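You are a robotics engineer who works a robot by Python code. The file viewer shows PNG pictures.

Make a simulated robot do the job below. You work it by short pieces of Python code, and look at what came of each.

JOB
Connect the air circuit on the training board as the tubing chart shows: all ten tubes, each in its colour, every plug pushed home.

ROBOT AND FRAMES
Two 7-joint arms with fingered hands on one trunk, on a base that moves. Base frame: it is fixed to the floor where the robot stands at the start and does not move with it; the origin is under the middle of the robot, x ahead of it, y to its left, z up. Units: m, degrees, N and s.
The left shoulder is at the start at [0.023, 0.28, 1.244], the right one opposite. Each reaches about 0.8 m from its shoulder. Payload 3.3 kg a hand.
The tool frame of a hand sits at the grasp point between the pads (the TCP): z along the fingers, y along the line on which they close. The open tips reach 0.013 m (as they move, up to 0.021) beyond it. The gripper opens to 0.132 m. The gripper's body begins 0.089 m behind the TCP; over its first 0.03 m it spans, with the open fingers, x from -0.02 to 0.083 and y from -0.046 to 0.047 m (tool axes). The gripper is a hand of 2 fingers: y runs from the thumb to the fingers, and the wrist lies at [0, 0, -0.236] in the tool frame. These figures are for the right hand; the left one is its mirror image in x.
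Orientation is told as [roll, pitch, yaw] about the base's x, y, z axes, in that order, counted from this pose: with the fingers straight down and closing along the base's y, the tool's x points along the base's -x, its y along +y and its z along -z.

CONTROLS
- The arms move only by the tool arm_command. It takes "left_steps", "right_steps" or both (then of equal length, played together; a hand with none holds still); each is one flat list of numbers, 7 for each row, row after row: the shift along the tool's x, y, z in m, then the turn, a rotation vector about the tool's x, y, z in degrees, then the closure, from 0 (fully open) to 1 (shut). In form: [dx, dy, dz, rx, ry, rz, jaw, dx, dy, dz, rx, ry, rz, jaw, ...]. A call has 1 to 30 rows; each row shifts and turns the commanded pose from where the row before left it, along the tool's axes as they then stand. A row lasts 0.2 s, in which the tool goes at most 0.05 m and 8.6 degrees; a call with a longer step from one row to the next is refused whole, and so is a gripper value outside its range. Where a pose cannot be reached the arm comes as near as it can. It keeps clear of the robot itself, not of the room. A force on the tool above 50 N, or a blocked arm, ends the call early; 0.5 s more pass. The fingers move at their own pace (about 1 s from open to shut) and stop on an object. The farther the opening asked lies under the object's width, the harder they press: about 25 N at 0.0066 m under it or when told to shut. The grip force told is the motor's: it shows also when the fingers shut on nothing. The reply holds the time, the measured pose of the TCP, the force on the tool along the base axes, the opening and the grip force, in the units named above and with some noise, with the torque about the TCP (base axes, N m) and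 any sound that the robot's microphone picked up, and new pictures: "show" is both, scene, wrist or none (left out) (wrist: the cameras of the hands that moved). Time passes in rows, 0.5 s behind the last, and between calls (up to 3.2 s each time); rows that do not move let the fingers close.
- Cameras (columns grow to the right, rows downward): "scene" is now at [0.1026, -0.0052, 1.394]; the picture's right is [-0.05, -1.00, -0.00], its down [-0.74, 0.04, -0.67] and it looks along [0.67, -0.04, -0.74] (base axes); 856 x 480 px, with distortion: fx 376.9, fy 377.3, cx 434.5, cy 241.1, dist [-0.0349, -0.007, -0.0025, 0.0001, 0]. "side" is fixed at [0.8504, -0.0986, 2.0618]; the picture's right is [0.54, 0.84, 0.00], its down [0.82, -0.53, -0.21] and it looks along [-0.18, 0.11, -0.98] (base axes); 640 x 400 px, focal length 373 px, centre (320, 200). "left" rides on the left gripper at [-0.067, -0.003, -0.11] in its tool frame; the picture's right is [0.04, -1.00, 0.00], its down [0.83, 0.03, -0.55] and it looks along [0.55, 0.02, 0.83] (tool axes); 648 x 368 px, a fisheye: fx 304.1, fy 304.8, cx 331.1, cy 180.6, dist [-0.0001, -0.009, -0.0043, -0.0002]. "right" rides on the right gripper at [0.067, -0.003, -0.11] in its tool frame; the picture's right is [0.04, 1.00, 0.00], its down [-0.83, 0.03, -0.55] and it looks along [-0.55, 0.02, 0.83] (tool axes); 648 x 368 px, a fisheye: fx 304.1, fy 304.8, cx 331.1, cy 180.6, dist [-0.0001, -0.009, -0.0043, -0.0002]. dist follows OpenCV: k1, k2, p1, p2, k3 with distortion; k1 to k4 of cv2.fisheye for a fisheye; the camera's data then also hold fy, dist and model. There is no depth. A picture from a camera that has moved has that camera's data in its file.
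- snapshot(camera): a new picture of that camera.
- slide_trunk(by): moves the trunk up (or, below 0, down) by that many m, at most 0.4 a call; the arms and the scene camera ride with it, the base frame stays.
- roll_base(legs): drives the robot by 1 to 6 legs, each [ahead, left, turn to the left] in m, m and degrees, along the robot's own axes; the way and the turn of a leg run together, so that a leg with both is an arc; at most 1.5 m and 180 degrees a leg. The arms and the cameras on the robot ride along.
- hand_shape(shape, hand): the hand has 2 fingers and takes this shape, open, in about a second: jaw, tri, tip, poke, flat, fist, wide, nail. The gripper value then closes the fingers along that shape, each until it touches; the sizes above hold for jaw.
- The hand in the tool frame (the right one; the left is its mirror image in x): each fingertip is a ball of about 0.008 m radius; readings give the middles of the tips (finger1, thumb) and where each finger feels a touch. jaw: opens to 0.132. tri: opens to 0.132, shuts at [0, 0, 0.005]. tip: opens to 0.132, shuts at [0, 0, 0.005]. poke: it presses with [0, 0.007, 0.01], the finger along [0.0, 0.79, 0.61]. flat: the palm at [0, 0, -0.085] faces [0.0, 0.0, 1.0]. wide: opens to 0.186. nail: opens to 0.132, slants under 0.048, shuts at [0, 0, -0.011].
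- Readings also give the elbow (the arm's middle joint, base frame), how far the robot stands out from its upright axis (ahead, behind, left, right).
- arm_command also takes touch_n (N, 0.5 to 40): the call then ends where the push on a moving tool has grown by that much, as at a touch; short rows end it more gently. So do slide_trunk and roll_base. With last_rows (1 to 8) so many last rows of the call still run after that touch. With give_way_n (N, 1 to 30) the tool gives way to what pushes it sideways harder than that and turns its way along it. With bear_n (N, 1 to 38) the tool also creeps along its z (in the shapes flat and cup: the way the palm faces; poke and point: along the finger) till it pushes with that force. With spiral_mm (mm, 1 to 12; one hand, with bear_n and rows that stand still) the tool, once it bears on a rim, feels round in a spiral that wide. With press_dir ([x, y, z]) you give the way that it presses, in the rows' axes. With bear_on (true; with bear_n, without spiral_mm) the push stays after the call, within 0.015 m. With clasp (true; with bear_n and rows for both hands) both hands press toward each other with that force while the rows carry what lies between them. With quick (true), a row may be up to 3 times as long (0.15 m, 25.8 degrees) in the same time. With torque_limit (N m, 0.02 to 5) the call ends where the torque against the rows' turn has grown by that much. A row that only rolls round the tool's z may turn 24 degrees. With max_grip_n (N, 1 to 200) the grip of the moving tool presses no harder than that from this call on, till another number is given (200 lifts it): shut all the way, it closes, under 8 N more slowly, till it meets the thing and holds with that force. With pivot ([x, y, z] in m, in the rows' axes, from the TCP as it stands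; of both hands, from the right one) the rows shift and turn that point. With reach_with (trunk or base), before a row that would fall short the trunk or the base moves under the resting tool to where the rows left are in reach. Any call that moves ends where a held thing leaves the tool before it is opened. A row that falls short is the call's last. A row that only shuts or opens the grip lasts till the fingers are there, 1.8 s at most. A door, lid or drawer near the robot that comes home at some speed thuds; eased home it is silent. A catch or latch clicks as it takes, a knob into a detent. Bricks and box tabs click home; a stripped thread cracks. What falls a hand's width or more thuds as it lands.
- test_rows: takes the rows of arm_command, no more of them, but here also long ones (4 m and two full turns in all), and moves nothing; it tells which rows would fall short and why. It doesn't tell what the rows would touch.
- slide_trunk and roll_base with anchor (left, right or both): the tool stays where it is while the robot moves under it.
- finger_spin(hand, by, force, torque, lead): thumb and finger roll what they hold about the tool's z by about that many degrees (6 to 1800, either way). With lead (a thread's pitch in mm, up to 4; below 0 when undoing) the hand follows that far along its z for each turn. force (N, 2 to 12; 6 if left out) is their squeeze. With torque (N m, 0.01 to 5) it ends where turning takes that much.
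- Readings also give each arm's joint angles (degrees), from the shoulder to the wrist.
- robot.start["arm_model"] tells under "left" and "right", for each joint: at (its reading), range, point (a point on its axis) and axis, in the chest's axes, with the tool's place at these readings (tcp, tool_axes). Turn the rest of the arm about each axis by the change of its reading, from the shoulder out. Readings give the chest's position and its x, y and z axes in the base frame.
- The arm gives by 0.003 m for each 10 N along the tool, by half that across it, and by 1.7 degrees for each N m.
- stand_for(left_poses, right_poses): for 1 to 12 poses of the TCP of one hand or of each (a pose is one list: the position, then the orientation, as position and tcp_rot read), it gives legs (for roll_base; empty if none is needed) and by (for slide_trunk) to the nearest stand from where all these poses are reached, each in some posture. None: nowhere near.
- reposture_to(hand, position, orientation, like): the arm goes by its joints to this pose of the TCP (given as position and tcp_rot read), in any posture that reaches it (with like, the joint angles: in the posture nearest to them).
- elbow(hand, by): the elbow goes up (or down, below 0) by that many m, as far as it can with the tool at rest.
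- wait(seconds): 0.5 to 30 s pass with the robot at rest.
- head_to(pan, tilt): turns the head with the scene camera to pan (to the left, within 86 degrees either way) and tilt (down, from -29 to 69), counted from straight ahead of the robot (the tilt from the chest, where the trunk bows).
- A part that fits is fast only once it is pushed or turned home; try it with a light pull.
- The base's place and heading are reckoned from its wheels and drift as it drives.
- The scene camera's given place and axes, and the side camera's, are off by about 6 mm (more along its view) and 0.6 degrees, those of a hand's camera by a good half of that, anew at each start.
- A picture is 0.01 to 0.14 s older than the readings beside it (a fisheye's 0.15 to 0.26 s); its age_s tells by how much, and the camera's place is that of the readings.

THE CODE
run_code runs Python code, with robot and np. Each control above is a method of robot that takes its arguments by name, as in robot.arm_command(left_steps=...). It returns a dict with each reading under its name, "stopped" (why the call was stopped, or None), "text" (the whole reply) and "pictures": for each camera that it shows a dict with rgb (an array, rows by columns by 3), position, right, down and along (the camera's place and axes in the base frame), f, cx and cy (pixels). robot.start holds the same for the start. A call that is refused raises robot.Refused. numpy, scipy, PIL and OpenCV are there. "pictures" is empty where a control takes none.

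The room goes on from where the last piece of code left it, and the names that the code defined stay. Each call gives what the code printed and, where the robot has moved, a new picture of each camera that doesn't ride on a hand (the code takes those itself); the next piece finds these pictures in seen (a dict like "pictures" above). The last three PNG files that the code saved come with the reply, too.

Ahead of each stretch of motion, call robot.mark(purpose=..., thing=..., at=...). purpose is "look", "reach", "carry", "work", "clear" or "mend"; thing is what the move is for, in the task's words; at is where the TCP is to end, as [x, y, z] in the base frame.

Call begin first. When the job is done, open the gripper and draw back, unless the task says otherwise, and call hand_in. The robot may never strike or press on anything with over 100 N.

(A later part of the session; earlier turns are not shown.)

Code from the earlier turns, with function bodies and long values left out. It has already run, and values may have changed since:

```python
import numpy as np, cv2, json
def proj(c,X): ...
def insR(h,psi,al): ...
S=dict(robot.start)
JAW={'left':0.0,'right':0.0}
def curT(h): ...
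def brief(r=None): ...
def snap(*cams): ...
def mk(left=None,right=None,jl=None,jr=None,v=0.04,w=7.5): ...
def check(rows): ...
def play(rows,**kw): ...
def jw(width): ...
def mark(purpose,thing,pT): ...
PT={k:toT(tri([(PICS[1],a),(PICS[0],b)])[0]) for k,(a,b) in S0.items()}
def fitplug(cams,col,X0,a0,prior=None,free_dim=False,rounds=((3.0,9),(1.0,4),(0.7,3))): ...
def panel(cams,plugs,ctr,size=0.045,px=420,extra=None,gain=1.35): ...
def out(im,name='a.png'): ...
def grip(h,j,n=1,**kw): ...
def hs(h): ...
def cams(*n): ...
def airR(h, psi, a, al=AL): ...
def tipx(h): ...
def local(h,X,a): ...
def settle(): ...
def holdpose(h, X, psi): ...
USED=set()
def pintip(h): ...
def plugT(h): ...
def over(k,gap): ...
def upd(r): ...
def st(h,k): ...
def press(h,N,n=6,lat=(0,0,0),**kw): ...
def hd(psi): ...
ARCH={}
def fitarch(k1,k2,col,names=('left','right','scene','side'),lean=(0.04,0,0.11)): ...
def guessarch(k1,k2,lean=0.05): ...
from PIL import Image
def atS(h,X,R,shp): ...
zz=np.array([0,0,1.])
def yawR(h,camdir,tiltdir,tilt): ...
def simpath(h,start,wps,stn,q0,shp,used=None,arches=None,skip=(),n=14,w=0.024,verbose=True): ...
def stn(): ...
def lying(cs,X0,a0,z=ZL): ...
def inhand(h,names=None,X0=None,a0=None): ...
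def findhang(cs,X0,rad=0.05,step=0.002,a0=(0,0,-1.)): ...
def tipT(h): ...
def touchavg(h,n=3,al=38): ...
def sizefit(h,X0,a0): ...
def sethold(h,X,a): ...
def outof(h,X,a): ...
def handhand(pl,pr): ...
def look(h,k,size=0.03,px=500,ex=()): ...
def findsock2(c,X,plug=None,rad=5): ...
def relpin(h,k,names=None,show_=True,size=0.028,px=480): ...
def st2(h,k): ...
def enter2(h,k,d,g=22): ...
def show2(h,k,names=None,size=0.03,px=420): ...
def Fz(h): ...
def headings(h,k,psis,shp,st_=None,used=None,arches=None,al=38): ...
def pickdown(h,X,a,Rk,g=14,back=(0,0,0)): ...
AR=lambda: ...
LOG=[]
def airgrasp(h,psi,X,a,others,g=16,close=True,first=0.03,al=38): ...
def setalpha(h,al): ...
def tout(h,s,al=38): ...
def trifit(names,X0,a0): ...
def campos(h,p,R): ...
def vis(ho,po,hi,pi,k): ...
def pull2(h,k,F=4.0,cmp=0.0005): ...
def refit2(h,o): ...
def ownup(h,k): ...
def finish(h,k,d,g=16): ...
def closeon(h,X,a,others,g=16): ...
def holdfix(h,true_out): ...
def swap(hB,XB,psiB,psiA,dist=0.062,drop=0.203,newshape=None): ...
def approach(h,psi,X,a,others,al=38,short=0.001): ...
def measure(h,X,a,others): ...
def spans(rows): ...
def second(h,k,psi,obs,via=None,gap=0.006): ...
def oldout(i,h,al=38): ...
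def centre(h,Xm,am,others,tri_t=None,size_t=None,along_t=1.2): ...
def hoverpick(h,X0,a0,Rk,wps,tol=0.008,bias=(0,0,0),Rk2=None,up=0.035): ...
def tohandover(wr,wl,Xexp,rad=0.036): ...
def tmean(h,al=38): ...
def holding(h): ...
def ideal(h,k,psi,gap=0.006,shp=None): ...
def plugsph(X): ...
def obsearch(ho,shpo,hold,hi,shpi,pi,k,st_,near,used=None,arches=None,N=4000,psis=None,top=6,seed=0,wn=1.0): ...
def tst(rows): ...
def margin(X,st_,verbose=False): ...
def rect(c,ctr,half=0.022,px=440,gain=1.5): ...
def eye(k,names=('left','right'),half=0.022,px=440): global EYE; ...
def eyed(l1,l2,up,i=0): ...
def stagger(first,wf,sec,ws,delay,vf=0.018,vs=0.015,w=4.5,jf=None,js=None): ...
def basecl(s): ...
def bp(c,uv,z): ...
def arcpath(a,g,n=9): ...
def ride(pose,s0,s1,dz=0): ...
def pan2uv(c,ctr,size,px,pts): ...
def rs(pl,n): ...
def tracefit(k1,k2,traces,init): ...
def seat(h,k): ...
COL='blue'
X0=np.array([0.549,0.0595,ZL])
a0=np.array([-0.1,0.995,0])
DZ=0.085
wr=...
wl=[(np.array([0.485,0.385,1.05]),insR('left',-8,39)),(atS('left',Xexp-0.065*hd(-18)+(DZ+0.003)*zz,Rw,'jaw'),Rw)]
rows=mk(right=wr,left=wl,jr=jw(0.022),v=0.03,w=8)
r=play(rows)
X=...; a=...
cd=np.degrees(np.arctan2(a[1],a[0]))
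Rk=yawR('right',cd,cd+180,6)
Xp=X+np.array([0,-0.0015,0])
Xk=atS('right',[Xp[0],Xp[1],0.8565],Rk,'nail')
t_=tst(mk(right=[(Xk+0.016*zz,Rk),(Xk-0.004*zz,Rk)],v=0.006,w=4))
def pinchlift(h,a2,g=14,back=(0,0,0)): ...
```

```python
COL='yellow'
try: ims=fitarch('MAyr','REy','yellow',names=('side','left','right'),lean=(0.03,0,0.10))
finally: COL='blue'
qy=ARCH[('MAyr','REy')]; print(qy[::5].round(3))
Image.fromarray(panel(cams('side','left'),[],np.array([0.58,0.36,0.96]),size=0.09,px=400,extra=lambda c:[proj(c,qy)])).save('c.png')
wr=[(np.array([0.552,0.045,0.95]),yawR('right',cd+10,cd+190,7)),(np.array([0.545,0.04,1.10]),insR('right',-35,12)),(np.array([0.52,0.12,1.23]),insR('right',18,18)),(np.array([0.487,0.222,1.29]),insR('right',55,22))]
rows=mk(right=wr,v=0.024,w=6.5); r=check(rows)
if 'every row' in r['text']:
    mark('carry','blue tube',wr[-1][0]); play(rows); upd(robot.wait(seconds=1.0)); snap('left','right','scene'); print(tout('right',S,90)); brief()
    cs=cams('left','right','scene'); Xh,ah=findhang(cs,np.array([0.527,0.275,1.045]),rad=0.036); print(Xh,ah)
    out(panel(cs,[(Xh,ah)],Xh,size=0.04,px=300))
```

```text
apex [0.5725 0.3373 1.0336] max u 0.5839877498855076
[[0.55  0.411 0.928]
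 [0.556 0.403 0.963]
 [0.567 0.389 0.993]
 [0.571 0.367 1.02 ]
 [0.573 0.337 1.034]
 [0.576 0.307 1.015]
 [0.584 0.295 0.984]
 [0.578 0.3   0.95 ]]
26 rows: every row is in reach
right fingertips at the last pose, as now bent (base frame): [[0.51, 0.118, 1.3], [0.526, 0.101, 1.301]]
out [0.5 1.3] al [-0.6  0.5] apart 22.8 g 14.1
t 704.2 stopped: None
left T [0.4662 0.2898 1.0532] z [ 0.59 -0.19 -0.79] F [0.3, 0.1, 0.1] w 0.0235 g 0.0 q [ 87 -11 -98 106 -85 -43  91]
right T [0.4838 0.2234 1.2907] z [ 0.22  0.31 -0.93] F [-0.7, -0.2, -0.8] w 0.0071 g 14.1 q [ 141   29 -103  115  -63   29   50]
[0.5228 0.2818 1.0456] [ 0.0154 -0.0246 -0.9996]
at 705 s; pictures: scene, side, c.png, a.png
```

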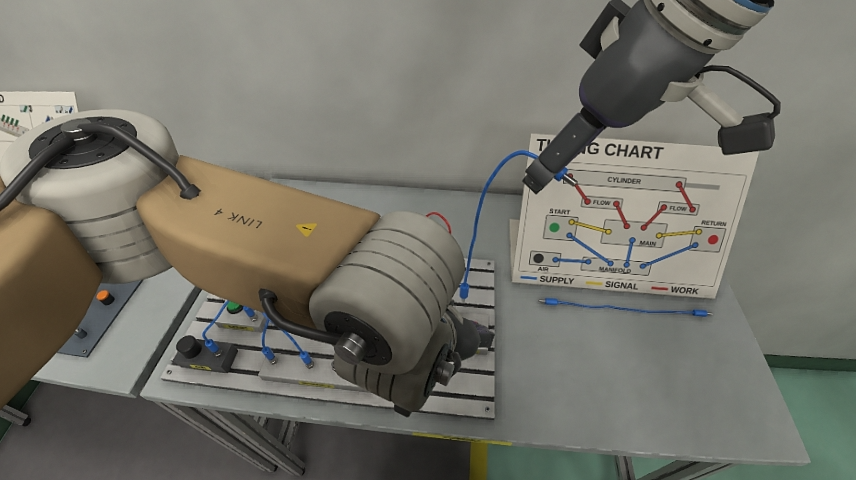

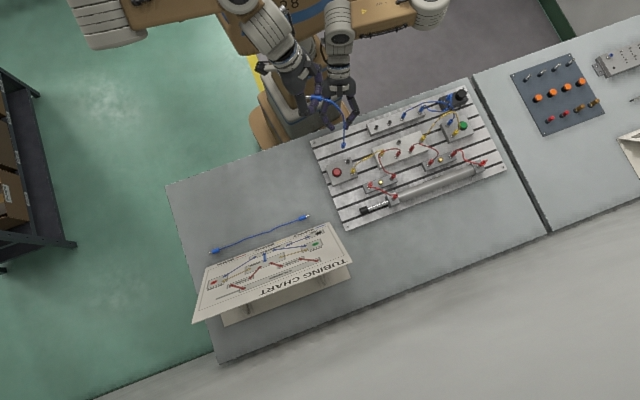

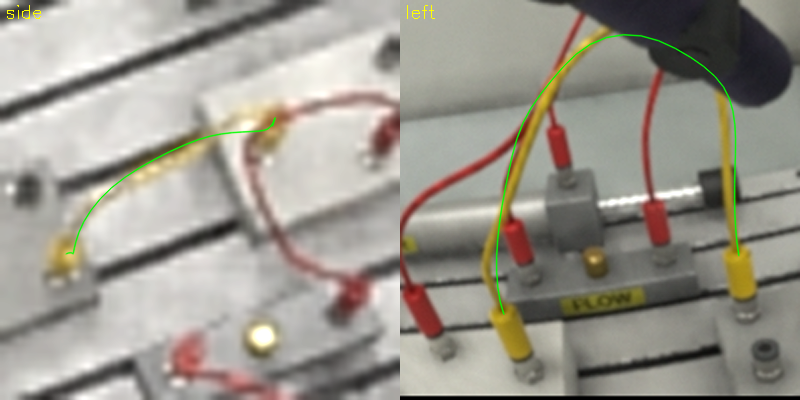

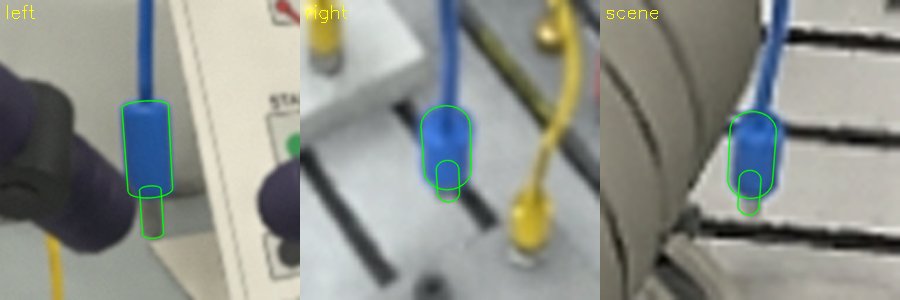

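```python
Rg,n=airR('left',-18,ah,38); print(tst(mk(left=[(atS('left',Xh,Rg,'jaw'),Rg)],v=0.016)))
Xm,am=approach('left',-18,Xh,ah,('right',),short=0.002)
```

```text
every row is in reach
left plug vs tips mm: out 2.2 along 1.5 side 0.2 | alpha 37.6 side 0.3
multi 2.2 tri 2.0 size 3.6 | along 2.1 side 0.3
at 706 s; pictures: scene, side, a.png
```

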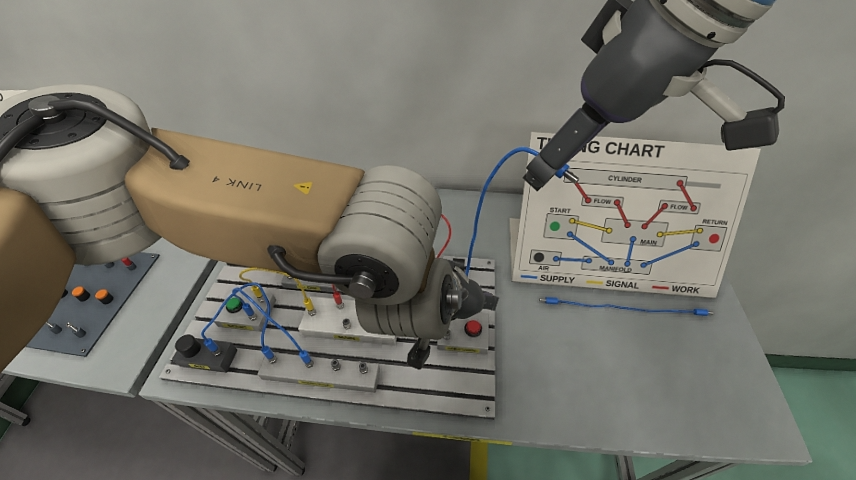

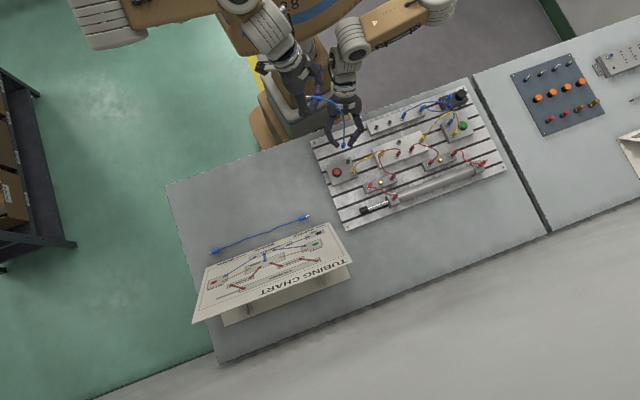

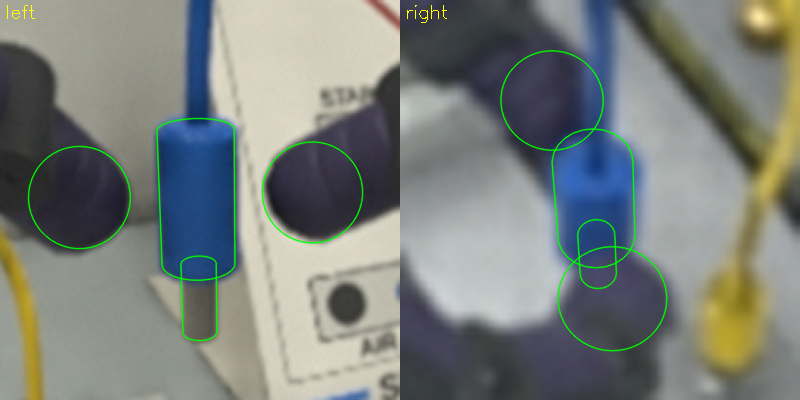

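```python
m=closeon('left',Xm,am,('right',)); print(m,tout('left',S),LOG[-1])
if -0.9<m<1.4:
    holdfix('left',m*1.8)
    res=swap('left',(0.515,0.34,1.25),-16,75)
    if res: Xh,ah=res
    brief()
else: out(panel(cams('left','right'),[plugT('left')],plugT('left')[0],size=0.032,px=400,extra=tipx('left')))
```

```text
left touch out [[1.4, 0.7], [0.3, 1.9]] mean 1.1 apart 22.6 g 15.7
closed: out 4.9 along 2.2 side -0.3
left HOLD [0.0026 0.0013 0.0096] [-0.609  0.003  0.793]
1.052132221632188 out [0.3 1.9] al [-0.6  0.4] apart 22.6 g 15.7 ('left', 'blue', 'jaw', 2.2, 3.6, 4.9, 1.1)
left HOLD [0.0009 0.0012 0.0068] [-0.609  0.003  0.793]
hh [np.float64(0.082), np.float64(0.107)]
13 rows: every row is in reach
left fingertips at the last pose, as now bent (base frame): [[0.566, 0.212, 1.25], [0.576, 0.233, 1.251]]
right fingertips at the last pose, as now bent (base frame): [[0.537, 0.17, 1.045], [0.558, 0.159, 1.046]]
out [1.2 1.9] al [-1.4 -0.1] apart 21.4 g 16.1 | out [0.4 1.3] al [-1.  -0.1] apart 22.8 g 13.8
[0.4978 0.2923 1.0375] [ 0.0037  0.0296 -0.9996] tips [0.4975 0.2789 1.0448]
t 715.7 stopped: None
left T [0.5093 0.3423 1.2528] z [ 0.59 -0.17 -0.79] F [0.6, 0.6, -0.1] w 0.0077 g 15.6 q [128   3 -94 110 -71  -4  86]
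right T [0.499  0.2855 1.0361] z [ 0.16  0.59 -0.79] F [-0.5, 0.4, 0.5] w 0.0316 g 0.1 q [  94   33 -116  115  -29  -14    7]
at 716 s; pictures: scene, side, a.png
```

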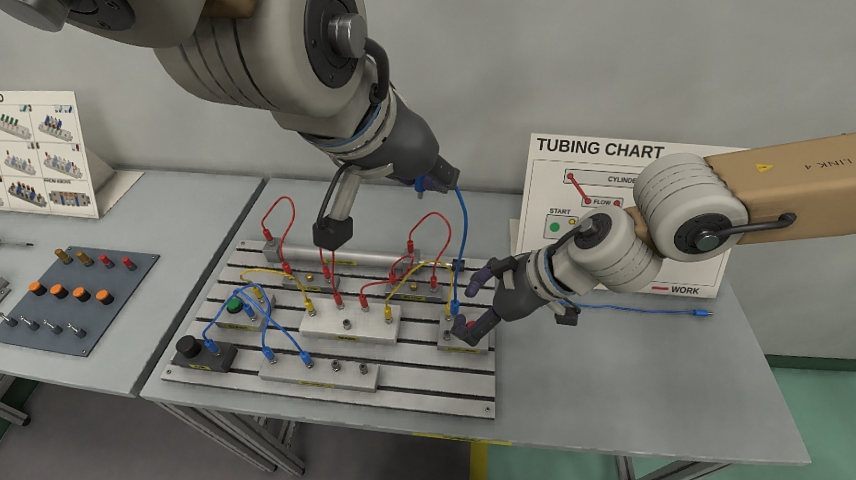

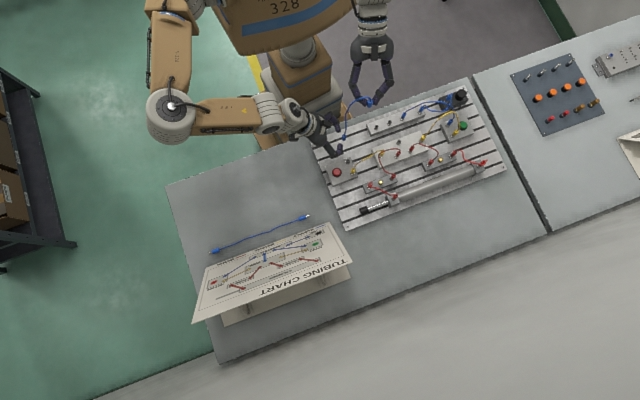

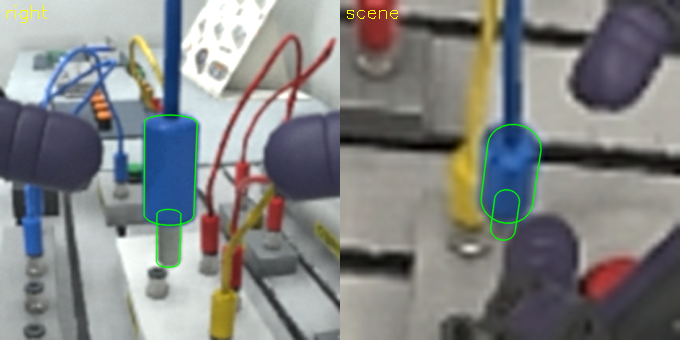

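```python
hs('left'); print(tout('left',S)); Xs,as_=sizefit('left',*plugT('left')); print('out %.1f along %.1f side %.1f'%outof('left',Xs,as_)[:3])
Xf,af=fitplug(cams('left','scene'),COL,*plugT('left'))[:2]; local('left',Xf,af)
out(panel(cams('left','scene','side'),[(Xs,as_)],Xs,size=0.032,px=400,extra=tipx('left')))
```

```text
left t 715.7 w 0.0077 g 15.6 tips [[0.0, 0.0117, 0.0055], [0.0, -0.0097, 0.0041]] touch [[0.0015, 0.0081, 0.0047], [0.0012, -0.0053, 0.0046]] F [-0.08, 0.19, -0.07] T [0.5093 0.3423 1.2528]
out [0.7 1.3] al [-1.6 -0.3] apart 21.4 g 15.6
out 5.8 along 2.3 side 0.3
left plug vs tips mm: out 3.6 along 2.3 side 0.2 | alpha 29.6 side -0.3
at 716 s; pictures: a.png
```

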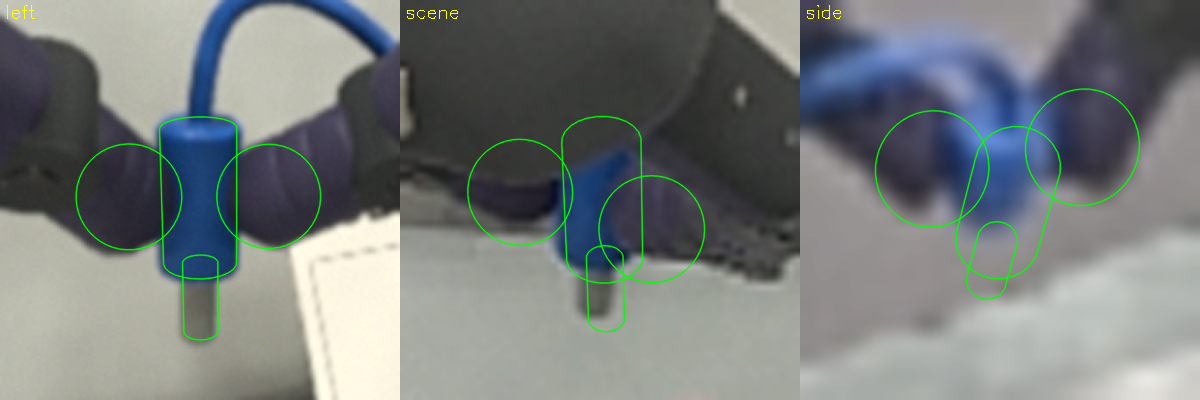

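```python
Rg,n=airR('right',75,ah,38); Xg=atS('right',Xh,Rg,'nail')-0.0012*ah+0.0012*n
mark('reach','second plug of the blue tube',Xg)
rows=mk(right=[(Xg,Rg)],jr=jw(0.021),v=0.012,w=6); rows['left']=np.c_[np.zeros((len(rows['right']),6)),np.ones(len(rows['right']))]
play(rows,max_grip_n=10); settle(); snap('right','scene','left'); print(tout('left',S))
Xm,am=measure('right',Xh,ah,('scene',))
print('left out %.1f along %.1f side %.1f'%outof('left',*sizefit('left',*plugT('left')))[:3])
```

```text
out [1.6 2.9] al [0.5 1.3] apart 23.9 g 9.9
right plug vs tips mm: out 0.4 along 3.1 side 0.7 | alpha 37.8 side -0.3
multi 0.4 tri 1.3 size -1.7 | along 2.3 side 0.6
left out 7.0 along 3.0 side 0.5
at 717 s; pictures: scene, side, a.png
```

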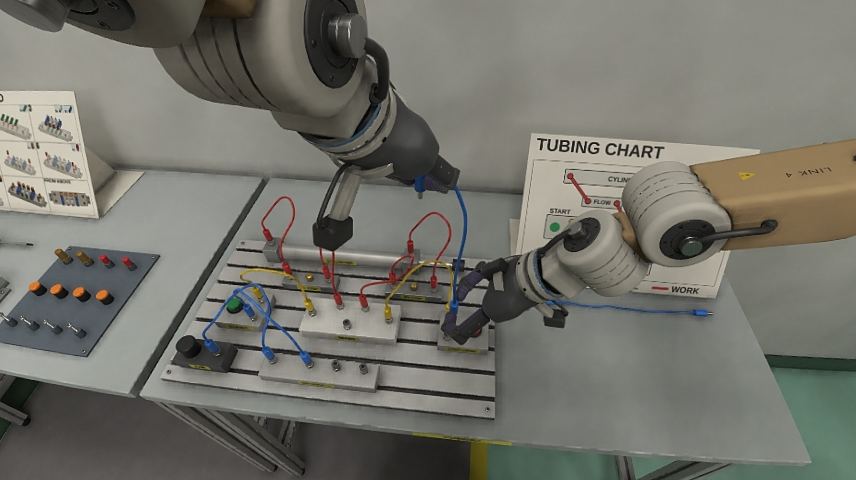

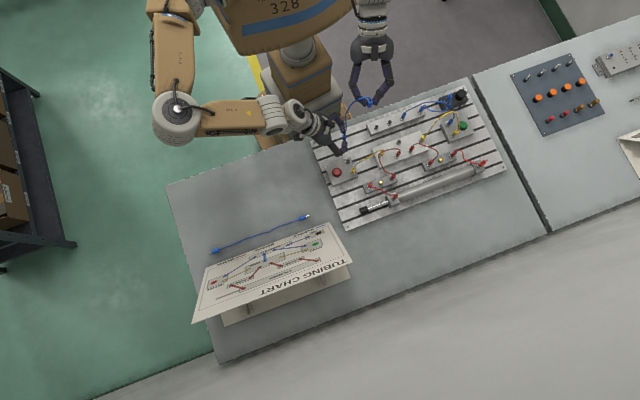

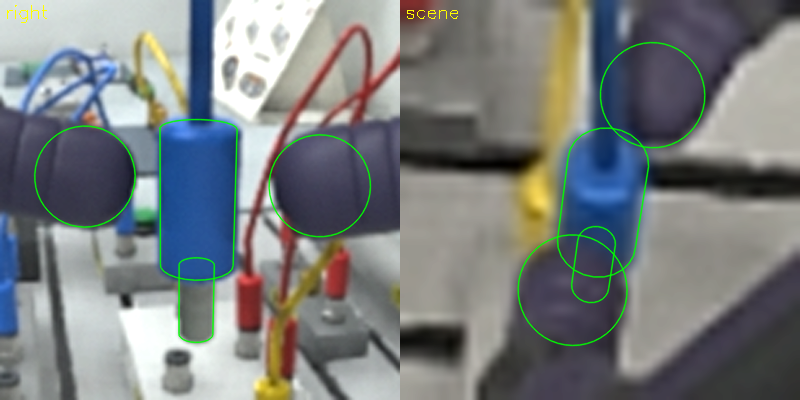

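```python
m=closeon('right',Xm,am,('scene',)); print(m,tout('right',S),LOG[-1]); holdfix('right',m*1.8 if m<0 else m*1.0)
snap('left','side'); hs('left'); print(tout('left',S)); Xs,as_=sizefit('left',*plugT('left')); print('left out %.1f along %.1f side %.1f'%outof('left',Xs,as_)[:3])
Xf,af=fitplug(cams('left','scene'),COL,*plugT('left'))[:2]; local('left',Xf,af)
out(panel(cams('left','scene','side'),[(Xs,as_)],Xs,size=0.032,px=400,extra=tipx('left')))
```

```text
right touch out [[0.4, 1.0], [0.1, 1.7]] mean 0.8 apart 23.5 g 15.9
closed: out 0.6 along 2.3 side -0.0
right HOLD [ 0.0012 -0.0013 -0.0087] [ 0.612 -0.007  0.791]
0.7880781313756986 out [0.1 1.7] al [2.2 3.3] apart 23.5 g 15.9 ('right', 'blue', 'nail', 0.4, -1.7, 0.6, 0.8)
right HOLD [ 0.0011 -0.0013 -0.0086] [ 0.612 -0.007  0.791]
left t 719.2 w 0.0069 g 10.3 tips [[-0.0001, 0.0127, 0.0047], [-0.0004, -0.0112, 0.0036]] touch [[0.0008, 0.0068, 0.006], [0.0001, -0.0052, 0.0041]] F [-0.41, 0.33, 0.15] T [0.5093 0.3423 1.2528]
out [1.5 0.7] al [0.5 0.1] apart 23.9 g 10.3
left out 6.7 along 2.9 side 0.5
left plug vs tips mm: out 4.6 along 3.0 side 0.3 | alpha 29.9 side -1.0
at 719 s; pictures: scene, side, a.png
```

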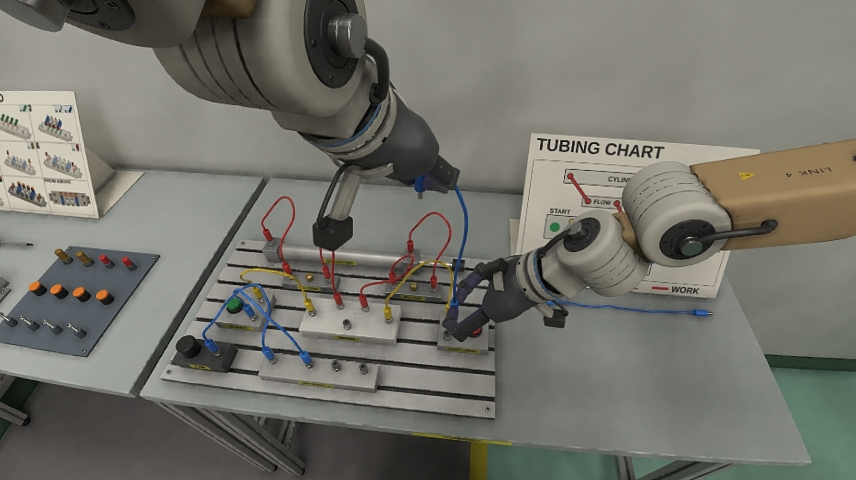

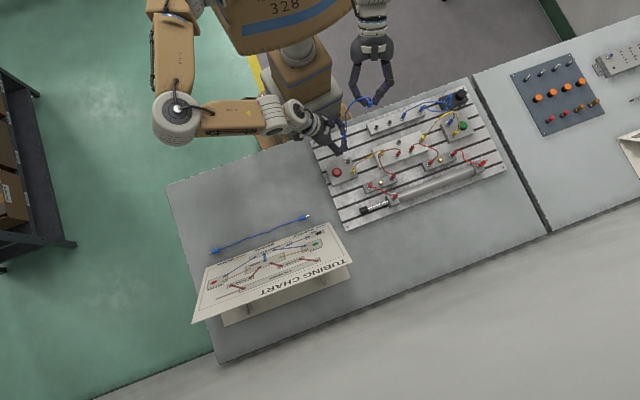

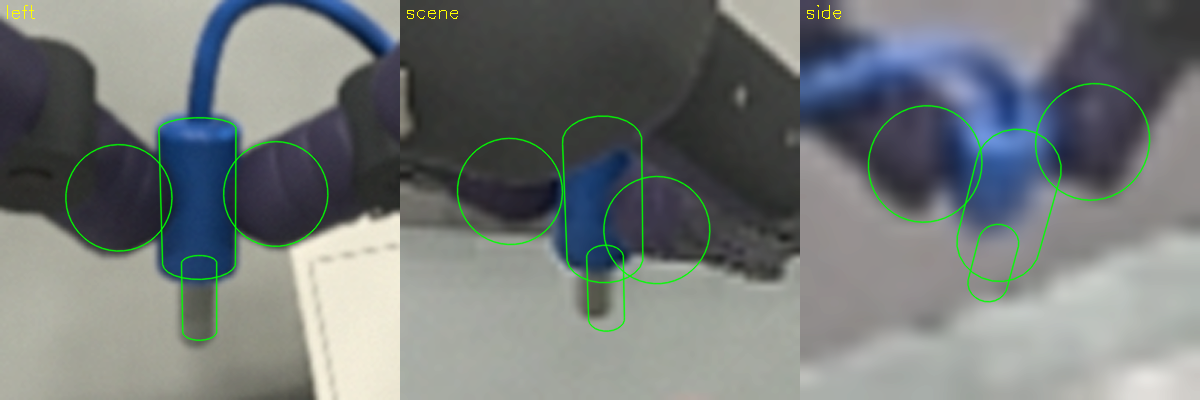

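```python
sethold('left',Xs,as_); holdfix('left',2.6)
headings('left','MAb',[-5,3,10],'jaw')
pi=holdpose('left',over('MAb',0.006),4)
o1=obsearch('right','nail',True,'left','jaw',pi,'MAb',stn(),np.array([0.47,0.38,0.98]),top=8,N=14000,psis=(45,112))
COL='blue'
q=ARCH[('STb','M2')]; q2=ARCH[('AIR','M1')]
out(panel(cams('scene','side','right'),[],np.array([0.49,0.58,0.96]),size=0.12,px=420,extra=lambda c:[proj(c,x) for x in AR()]))
```

```text
left HOLD [0.0033 0.0012 0.0105] [-0.61  -0.002  0.793]
left HOLD [0.001  0.0011 0.0067] [-0.61  -0.002  0.793]
left MAb -5 e0.000 [ 47  29 -77 101 -36 -61  12] | H board 20 plugs 25 tubes 17 | A tubes 94 chart 443
left MAb 3 e0.000 [ 48  25 -78  99 -43 -67  26] | H board 20 plugs 26 tubes 20 | A tubes 103 chart 430
left MAb 10 e0.000 [ 45  21 -73  97 -48 -74  32] | H board 20 plugs 24 tubes 20 | A tubes 110 chart 418
X [0.464 0.379 0.971] psi 112 al 38 dist 0.23 bear 84 dep 25 hh 34 cl 33 vis 13 9 23 [ 70  10 -90  73 -53   9 -44]
X [0.452 0.377 0.969] psi 111 al 38 dist 0.24 bear 80 dep 24 hh 38 cl 46 vis 14 9 27 [ 69  11 -89  77 -52   5 -42]
X [0.467 0.385 0.998] psi 112 al 38 dist 0.24 bear 85 dep 31 hh 36 cl 35 vis 23 6 27 [ 75  10 -91  75 -53  10 -40]
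X [0.47  0.383 0.997] psi 104 al 38 dist 0.25 bear 82 dep 30 hh 41 cl 31 vis 17 7 28 [ 72  13 -88  81 -52   2 -33]
X [0.455 0.382 0.974] psi 108 al 38 dist 0.23 bear 80 dep 25 hh 35 cl 43 vis 14 8 28 [ 69  12 -88  79 -52   2 -39]
X [0.466 0.377 0.978] psi 106 al 38 dist 0.24 bear 82 dep 26 hh 40 cl 34 vis 11 8 26 [ 69  13 -88  79 -52   2 -37]
X [0.466 0.39  0.998] psi 108 al 38 dist 0.24 bear 83 dep 32 hh 34 cl 36 vis 22 6 28 [ 73  10 -90  78 -52   6 -36]
X [0.47  0.378 0.989] psi 104 al 38 dist 0.25 bear 82 dep 28 hh 44 cl 29 vis 13 7 27 [ 71  14 -88  81 -52   1 -34]
340 candidates
at 719 s; pictures: a.png
```

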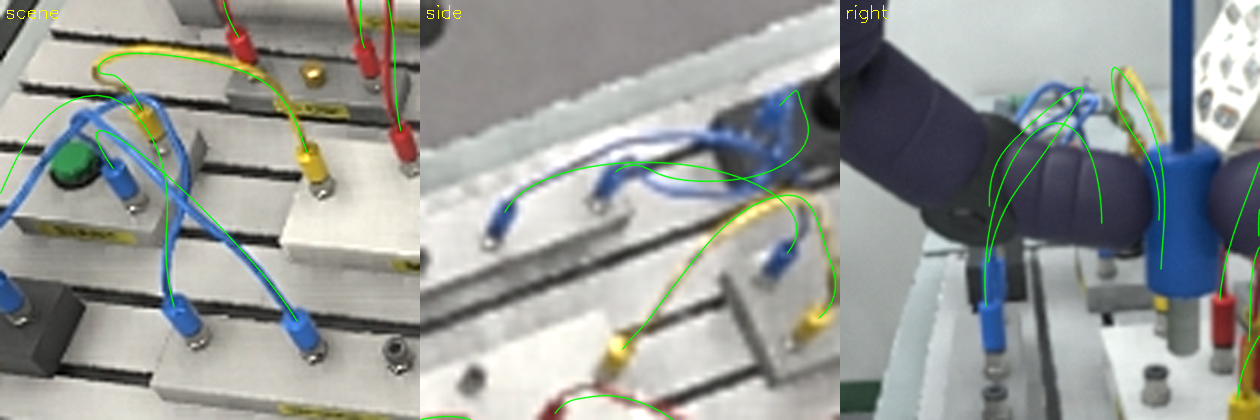

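```python
wl=[holdpose('left',(0.508,0.43,1.11),-6),holdpose('left',(0.516,0.478,0.995),3),holdpose('left',over('MAb',0.018),4),holdpose('left',over('MAb',0.006),4)]
wr=[holdpose('right',(0.463,0.384,0.992),105)]
vis('right',wr[-1],'left',wl[-1],'MAb')
simpath('left',curT('left'),wl,stn(),S['left_joint angles'],'jaw',list(USED),AR(),skip=('MAb',),n=7,w=0.012)
rows=mk(left=wl,right=wr,v=0.023,w=4); t_=tst(rows); print(t_); spans(rows)
t2=tst(mk(left=wl+[holdpose('left',over('MAb',-0.02),4)],right=wr,v=0.023,w=4)); print('down',t2)
if 'every row' in t_ and 'every row' in t2:
    mark('carry','blue tube',wl[-1][0]); play(rows); settle(); snap('left','right','scene'); print(tout('left',S),'|',tout('right',S))
    print('own',ownup('left','MAb'),'model',(pintip('left')-PT['MAb'])*1e3,plugT('left')[1]); eye('MAb',('left','right'))
```

```text
vis [25. 21. 18.] dist 0.25 bearing 80 off-axis 27 vert -14
[0.509 0.342 1.253] e0.000 [127   3 -93 109 -73  -4  85] | H wall 461 chart 374 board 351 plugs 314 tubes 213 | A wall 554 chart 541 board 498 plugs 475 tubes 391
[0.505 0.377 1.206] e0.000 [122   6 -97 117 -74 -12  92] | H wall 466 chart 372 board 306 plugs 264 tubes 172 | A wall 559 chart 533 board 452 plugs 425 tubes 356
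[0.504 0.409 1.156] e0.000 [ 115    9 -102  122  -74  -21   96] | H wall 468 chart 369 board 256 plugs 215 tubes 135 | A wall 562 chart 523 board 403 plugs 373 tubes 321
[0.503 0.436 1.106] e0.000 [ 108   10 -107  123  -75  -30   99] | H wall 469 chart 366 board 206 plugs 166 tubes 109 | A wall 554 chart 509 board 354 plugs 321 tubes 275
[0.506 0.462 1.052] e0.000 [  98   12 -110  119  -76  -40   99] | H wall 468 chart 362 board 152 plugs 118 tubes 75 | A wall 547 chart 492 board 301 plugs 267 tubes 223
[0.511 0.479 0.997] e0.000 [  84   16 -106  112  -75  -50   90] | H wall 462 chart 351 board 97 plugs 71 tubes 43 | A wall 536 chart 469 board 246 plugs 213 tubes 172
[0.525 0.484 0.941] e0.000 [ 65  22 -93 101 -60 -61  58] | H wall 448 chart 330 board 40 plugs 30 tubes 22 | A wall 520 chart 438 board 188 plugs 155 tubes 120
every row is in reach
span [219, 209, 196, 184, 172, 160, 149, 139, 130, 124, 119, 116, 114, 114, 118, 121, 123] min hh 0.039
down every row is in reach
out [1.5 2.3] al [0.6 0.6] apart 23.9 g 9.8 | out [1.3 2.3] al [2.8 1.1] apart 23.5 g 16.3
own (np.float64(-0.5773648560862042), np.float64(6.957012844342999), np.float64(0.8551115482954516)) model [-0.0306  0.0971  6.768 ] [-0.003  -0.0002 -1.    ]
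at 725 s; pictures: scene, side, a.png
```

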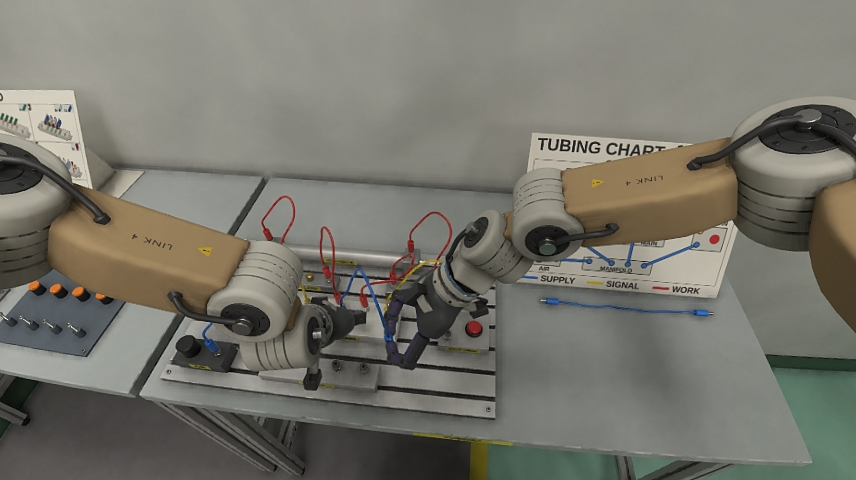

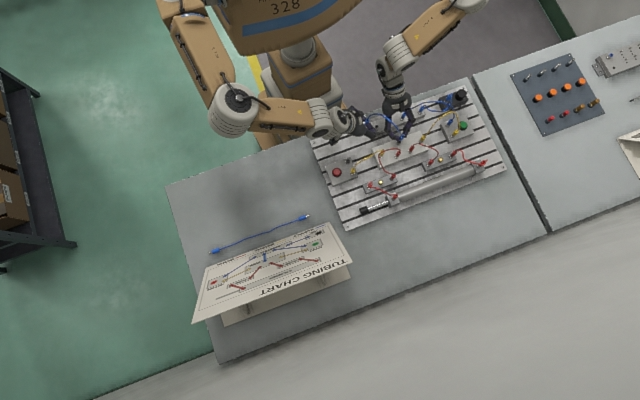

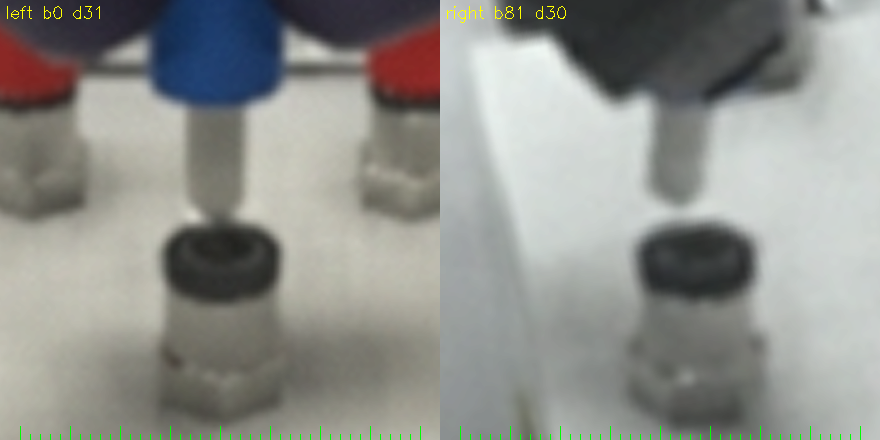

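```python
d=eyed(-0.6,-2.1,5.3); e=enter2('left','MAb',d,g=10); print(ownup('left','MAb'),tout('left',S)); eye('MAb',('left','right'))
```

```text
[-2.   0.6  7.4]
STOP stopped in row 9 (left hand): the force on the tool changed by as much as was asked; the commanded pose now lies on the row's line, as far along as the tool got
left MAb pin-socket [-0.8  0.4 -3.7] F [-0.2  0.2 -2.2] g 9.7 w 0.0069 touch [[0.0013, 0.0071, 0.0062], [0.0018, -0.0052, 0.0048]] heard None
(np.float64(0.0169176832922265), np.float64(-4.599041286454206), np.float64(0.7807927957205928)) out [2.  1.7] al [ 0.3 -0.2] apart 23.3 g 9.7
at 728 s; pictures: scene, side, a.png
```

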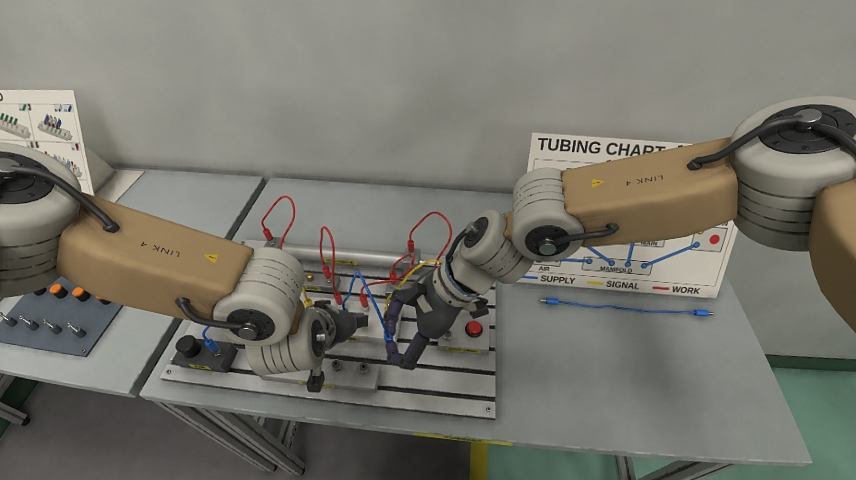

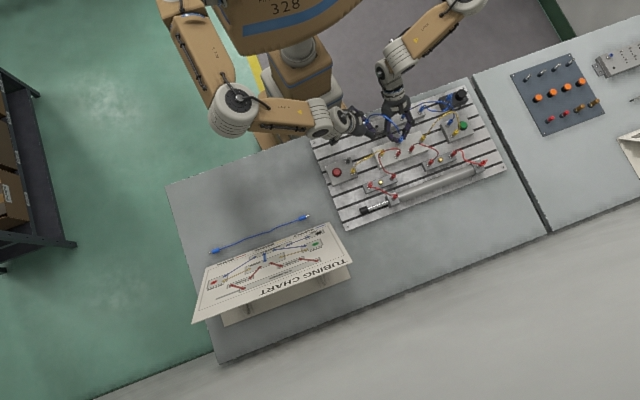

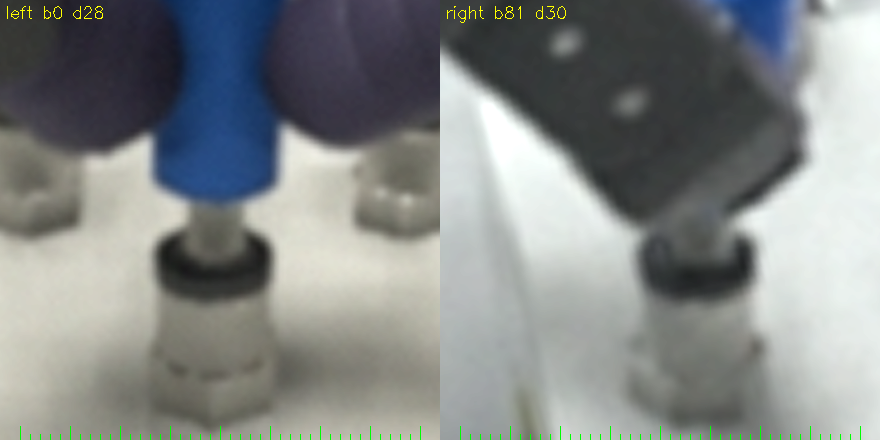

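```python
def seat(h,k,g=None):
    o='left' if h=='right' else 'right'
    r=press(h,18,n=12,**({'max_grip_n':g} if g else {})); print('heard',r.get('heard'),r['stopped']); st(h,k); snap('left','right')
    snapd='snap' in str(r.get('heard')); print(tout(h,S),S[h+'_contact_force'])
    out(panel(cams(h,o),[],PT[k]+[0,0,0.008],size=0.03,px=300))
    if not snapd: print('NO SNAP'); return False
    ok=pull2(h,k)
    if ok: USED.add(k)
    return ok
print(seat('left','MAb',g=16),tout('left',S))
```

```text
heard snap None
left pin-socket mm [  1.5  -0.8 -14.1] F [-3.0718  1.3691 12.57  ] w 0.0092 g 16.2 touch [[0.0008, 0.0077, 0.0051], [0.0002, -0.0047, 0.0051]]
out [2.  0.7] al [0.3 1. ] apart 23.2 g 16.2 [-3.0, 2.5, 17.0]
pull MAb F0 17.0 -> -5.2 heard None
True out [1.9 0.7] al [-0.8  0.7] apart 22.0 g 15.9
at 731 s; pictures: scene, side, a.png, b.png
```

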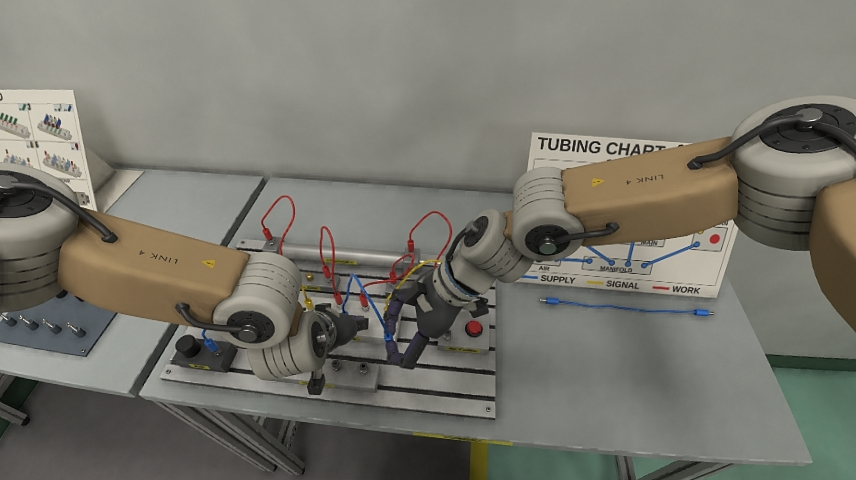

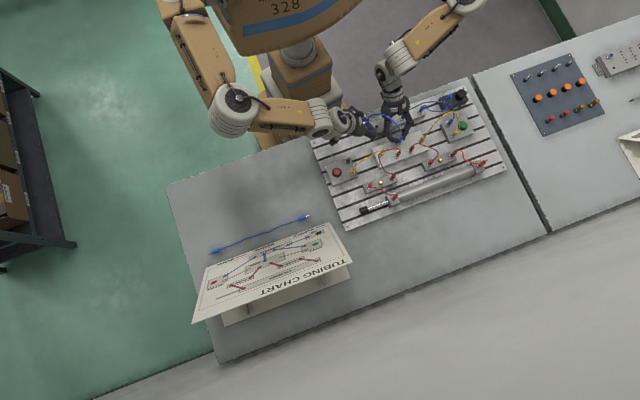

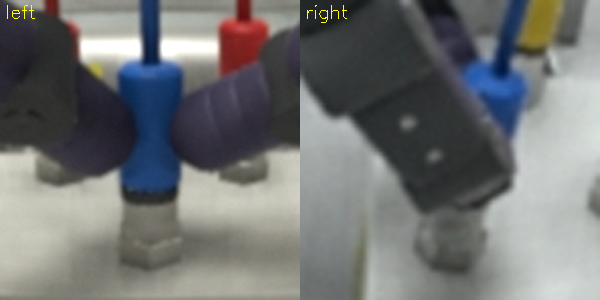

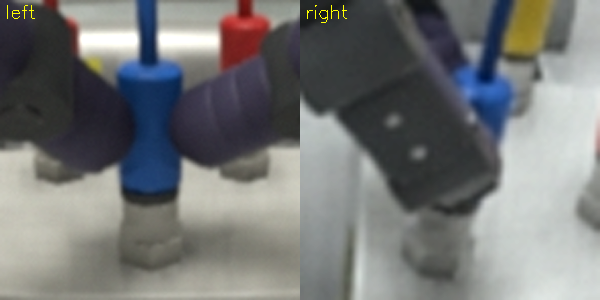

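```python
headings('right','M3',[60,68,76],'nail')
pi=holdpose('right',over('M3',0.006),72)
o2=obsearch('left','jaw',False,'right','nail',pi,'M3',stn(),np.array([0.42,0.52,1.0]),arches=AR()+[guessarch('MAb','M3',0.0)],top=10,N=16000,psis=(-40,30))
```

```text
right M3 60 e0.000 [ 44  -7 -79  70 -28 -47 -25] | H board 20 plugs 25 tubes 32 | A tubes 127 chart 333
right M3 68 e0.000 [ 46  -6 -78  68 -33 -39 -29] | H board 20 plugs 29 tubes 35 | A tubes 115 chart 319
right M3 76 e0.000 [ 49  -6 -78  65 -37 -31 -33] | H board 20 plugs 27 tubes 37 | A tubes 100 chart 305
X [0.421 0.589 0.957] psi 19 al 46 dist 0.19 bear -23 dep 26 hh 40 cl 29 vis 33 9 10 [ 39  45 -81 130 -42 -92  43]
X [0.424 0.57  0.961] psi 10 al 34 dist 0.20 bear -25 dep 35 hh 34 cl 23 vis 26 5 9 [  88   24 -125  130  -75  -57  111]
X [0.402 0.568 0.953] psi 20 al 34 dist 0.20 bear -16 dep 32 hh 25 cl 39 vis 22 3 9 [  93    2 -139  130  -80  -50  149]
X [0.422 0.578 0.969] psi 11 al 27 dist 0.21 bear -29 dep 40 hh 48 cl 28 vis 28 3 8 [  90   31 -119  129  -71  -45   99]
X [0.421 0.565 0.964] psi 9 al 25 dist 0.20 bear -25 dep 40 hh 35 cl 25 vis 20 2 8 [  90   29 -118  128  -71  -43   97]
X [0.41  0.589 0.96 ] psi 16 al 30 dist 0.21 bear -27 dep 34 hh 49 cl 40 vis 28 5 9 [  91   25 -127  131  -75  -52  116]
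X [0.434 0.594 0.957] psi 11 al 44 dist 0.19 bear -31 dep 27 hh 49 cl 20 vis 33 9 10 [  60   47 -100  129  -49  -79   58]
841 candidates
at 731 s; pictures: none, as the robot has not moved
```

```python
pl,Rl=curT('left'); Ro=insR('left',7,37)
wl=[(pl-0.016*hd(4)+0.009*zz,Rl),(np.array([0.455,0.492,0.985]),insR('left',2,38)),(np.array([0.414,0.535,0.985]),insR('left',4,37)),(atS('left',(0.416,0.578,0.967),Ro,'jaw'),Ro)]
wr=[holdpose('right',(0.456,0.44,0.972),86),holdpose('right',over('M3',0.024),72),holdpose('right',over('M3',0.006),72)]
simpath('left',curT('left'),wl,stn(),S['left_joint angles'],'jaw',list(USED),AR(),skip=('MAb',),n=8,w=0.022)
simpath('right',curT('right'),wr+[holdpose('right',over('M3',-0.013),72)],stn(),S['right_joint angles'],'nail',list(USED),AR(),skip=('M3',),n=5,w=0.012)
rows=stagger('left',wl,'right',wr,8,jf=jw(0.022)); print(len(rows['left']),tst(rows)); spans(rows)
print('down',tst(stagger('left',wl,'right',wr+[holdpose('right',over('M3',-0.02),72)],8,jf=jw(0.022))))
JAW['left']=0.8; vis('left',wl[-1],'right',wr[-1],'M3'); JAW['left']=1.0
```

```text
[0.525 0.483 0.922] e0.000 [ 65  21 -97  99 -53 -60  54] | H wall 447 chart 320 board 22 plugs 27 tubes 19 | A wall 521 chart 430 board 170 plugs 139 tubes 106
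[0.501 0.482 0.938] e0.000 [ 46  23 -70 105 -67 -72  44] | H wall 471 chart 337 board 39 plugs 31 tubes 4 | A wall 539 chart 453 board 192 plugs 162 tubes 131
[0.481 0.485 0.964] e0.000 [ 18  16 -36 116 -57 -86   2] | H wall 492 chart 358 board 68 plugs 39 tubes 14 | A wall 586 chart 481 board 222 plugs 189 tubes 146
[0.462 0.49  0.983] e0.000 [  9  15 -31 125 -42 -90 -19] | H wall 511 chart 380 board 87 plugs 47 tubes 25 | A wall 607 chart 507 board 239 plugs 208 tubes 171
[0.439 0.501 0.985] e0.000 [  6  20 -33 130 -31 -90 -26] | H wall 534 chart 402 board 89 plugs 46 tubes 22 | A wall 628 chart 530 board 250 plugs 222 tubes 190
[0.417 0.524 0.985] e0.000 [  1  26 -33 135 -21 -89 -32] | H wall 555 chart 432 board 90 plugs 52 tubes 31 | A wall 648 chart 556 board 264 plugs 238 tubes 207
[0.414 0.549 0.982] e0.000 [ -2  29 -31 136 -12 -87 -39] | H wall 559 chart 451 board 88 plugs 50 tubes 32 | A wall 651 chart 569 board 268 plugs 238 tubes 204
[0.413 0.577 0.971] e0.000 [ -7  30 -26 135  -7 -82 -46] | H wall 558 chart 468 board 76 plugs 43 tubes 35 | A wall 651 chart 578 board 258 plugs 229 tubes 195
[0.459 0.39  0.984] e0.000 [  80   12 -103   84  -40    7  -25] | H wall 453 chart 248 board 103 plugs 77 tubes 38 | A wall 418 chart 268 board 215 plugs 195 tubes 113
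[0.457 0.418 0.976] e0.000 [ 71   9 -91  84 -46  -7 -22] | H wall 459 chart 271 board 93 plugs 70 tubes 41 | A wall 433 chart 291 board 212 plugs 192 tubes 110
[0.455 0.448 0.965] e0.000 [ 63   4 -84  82 -48 -21 -18] | H wall 466 chart 299 board 82 plugs 65 tubes 44 | A wall 454 chart 307 board 213 plugs 193 tubes 114
[0.454 0.485 0.952] e0.000 [ 56  -4 -80  76 -45 -35 -16] | H wall 476 chart 333 board 68 plugs 47 tubes 45 | A wall 480 chart 328 board 201 plugs 190 tubes 126
[0.453 0.49  0.906] e0.000 [ 50  -6 -81  67 -36 -34 -27] | H wall 477 chart 323 board 23 plugs 31 tubes 36 | A wall 491 chart 314 board 157 plugs 150 tubes 109
19 every row is in reach
span [124, 115, 106, 99, 97, 100, 110, 124, 135, 143, 146, 146, 140, 129, 116, 105, 100, 104, 106] min hh 0.033
down every row is in reach
vis [33. 30. 26.] dist 0.21 bearing -27 off-axis 33 vert -16
at 731 s; pictures: scene, side
```

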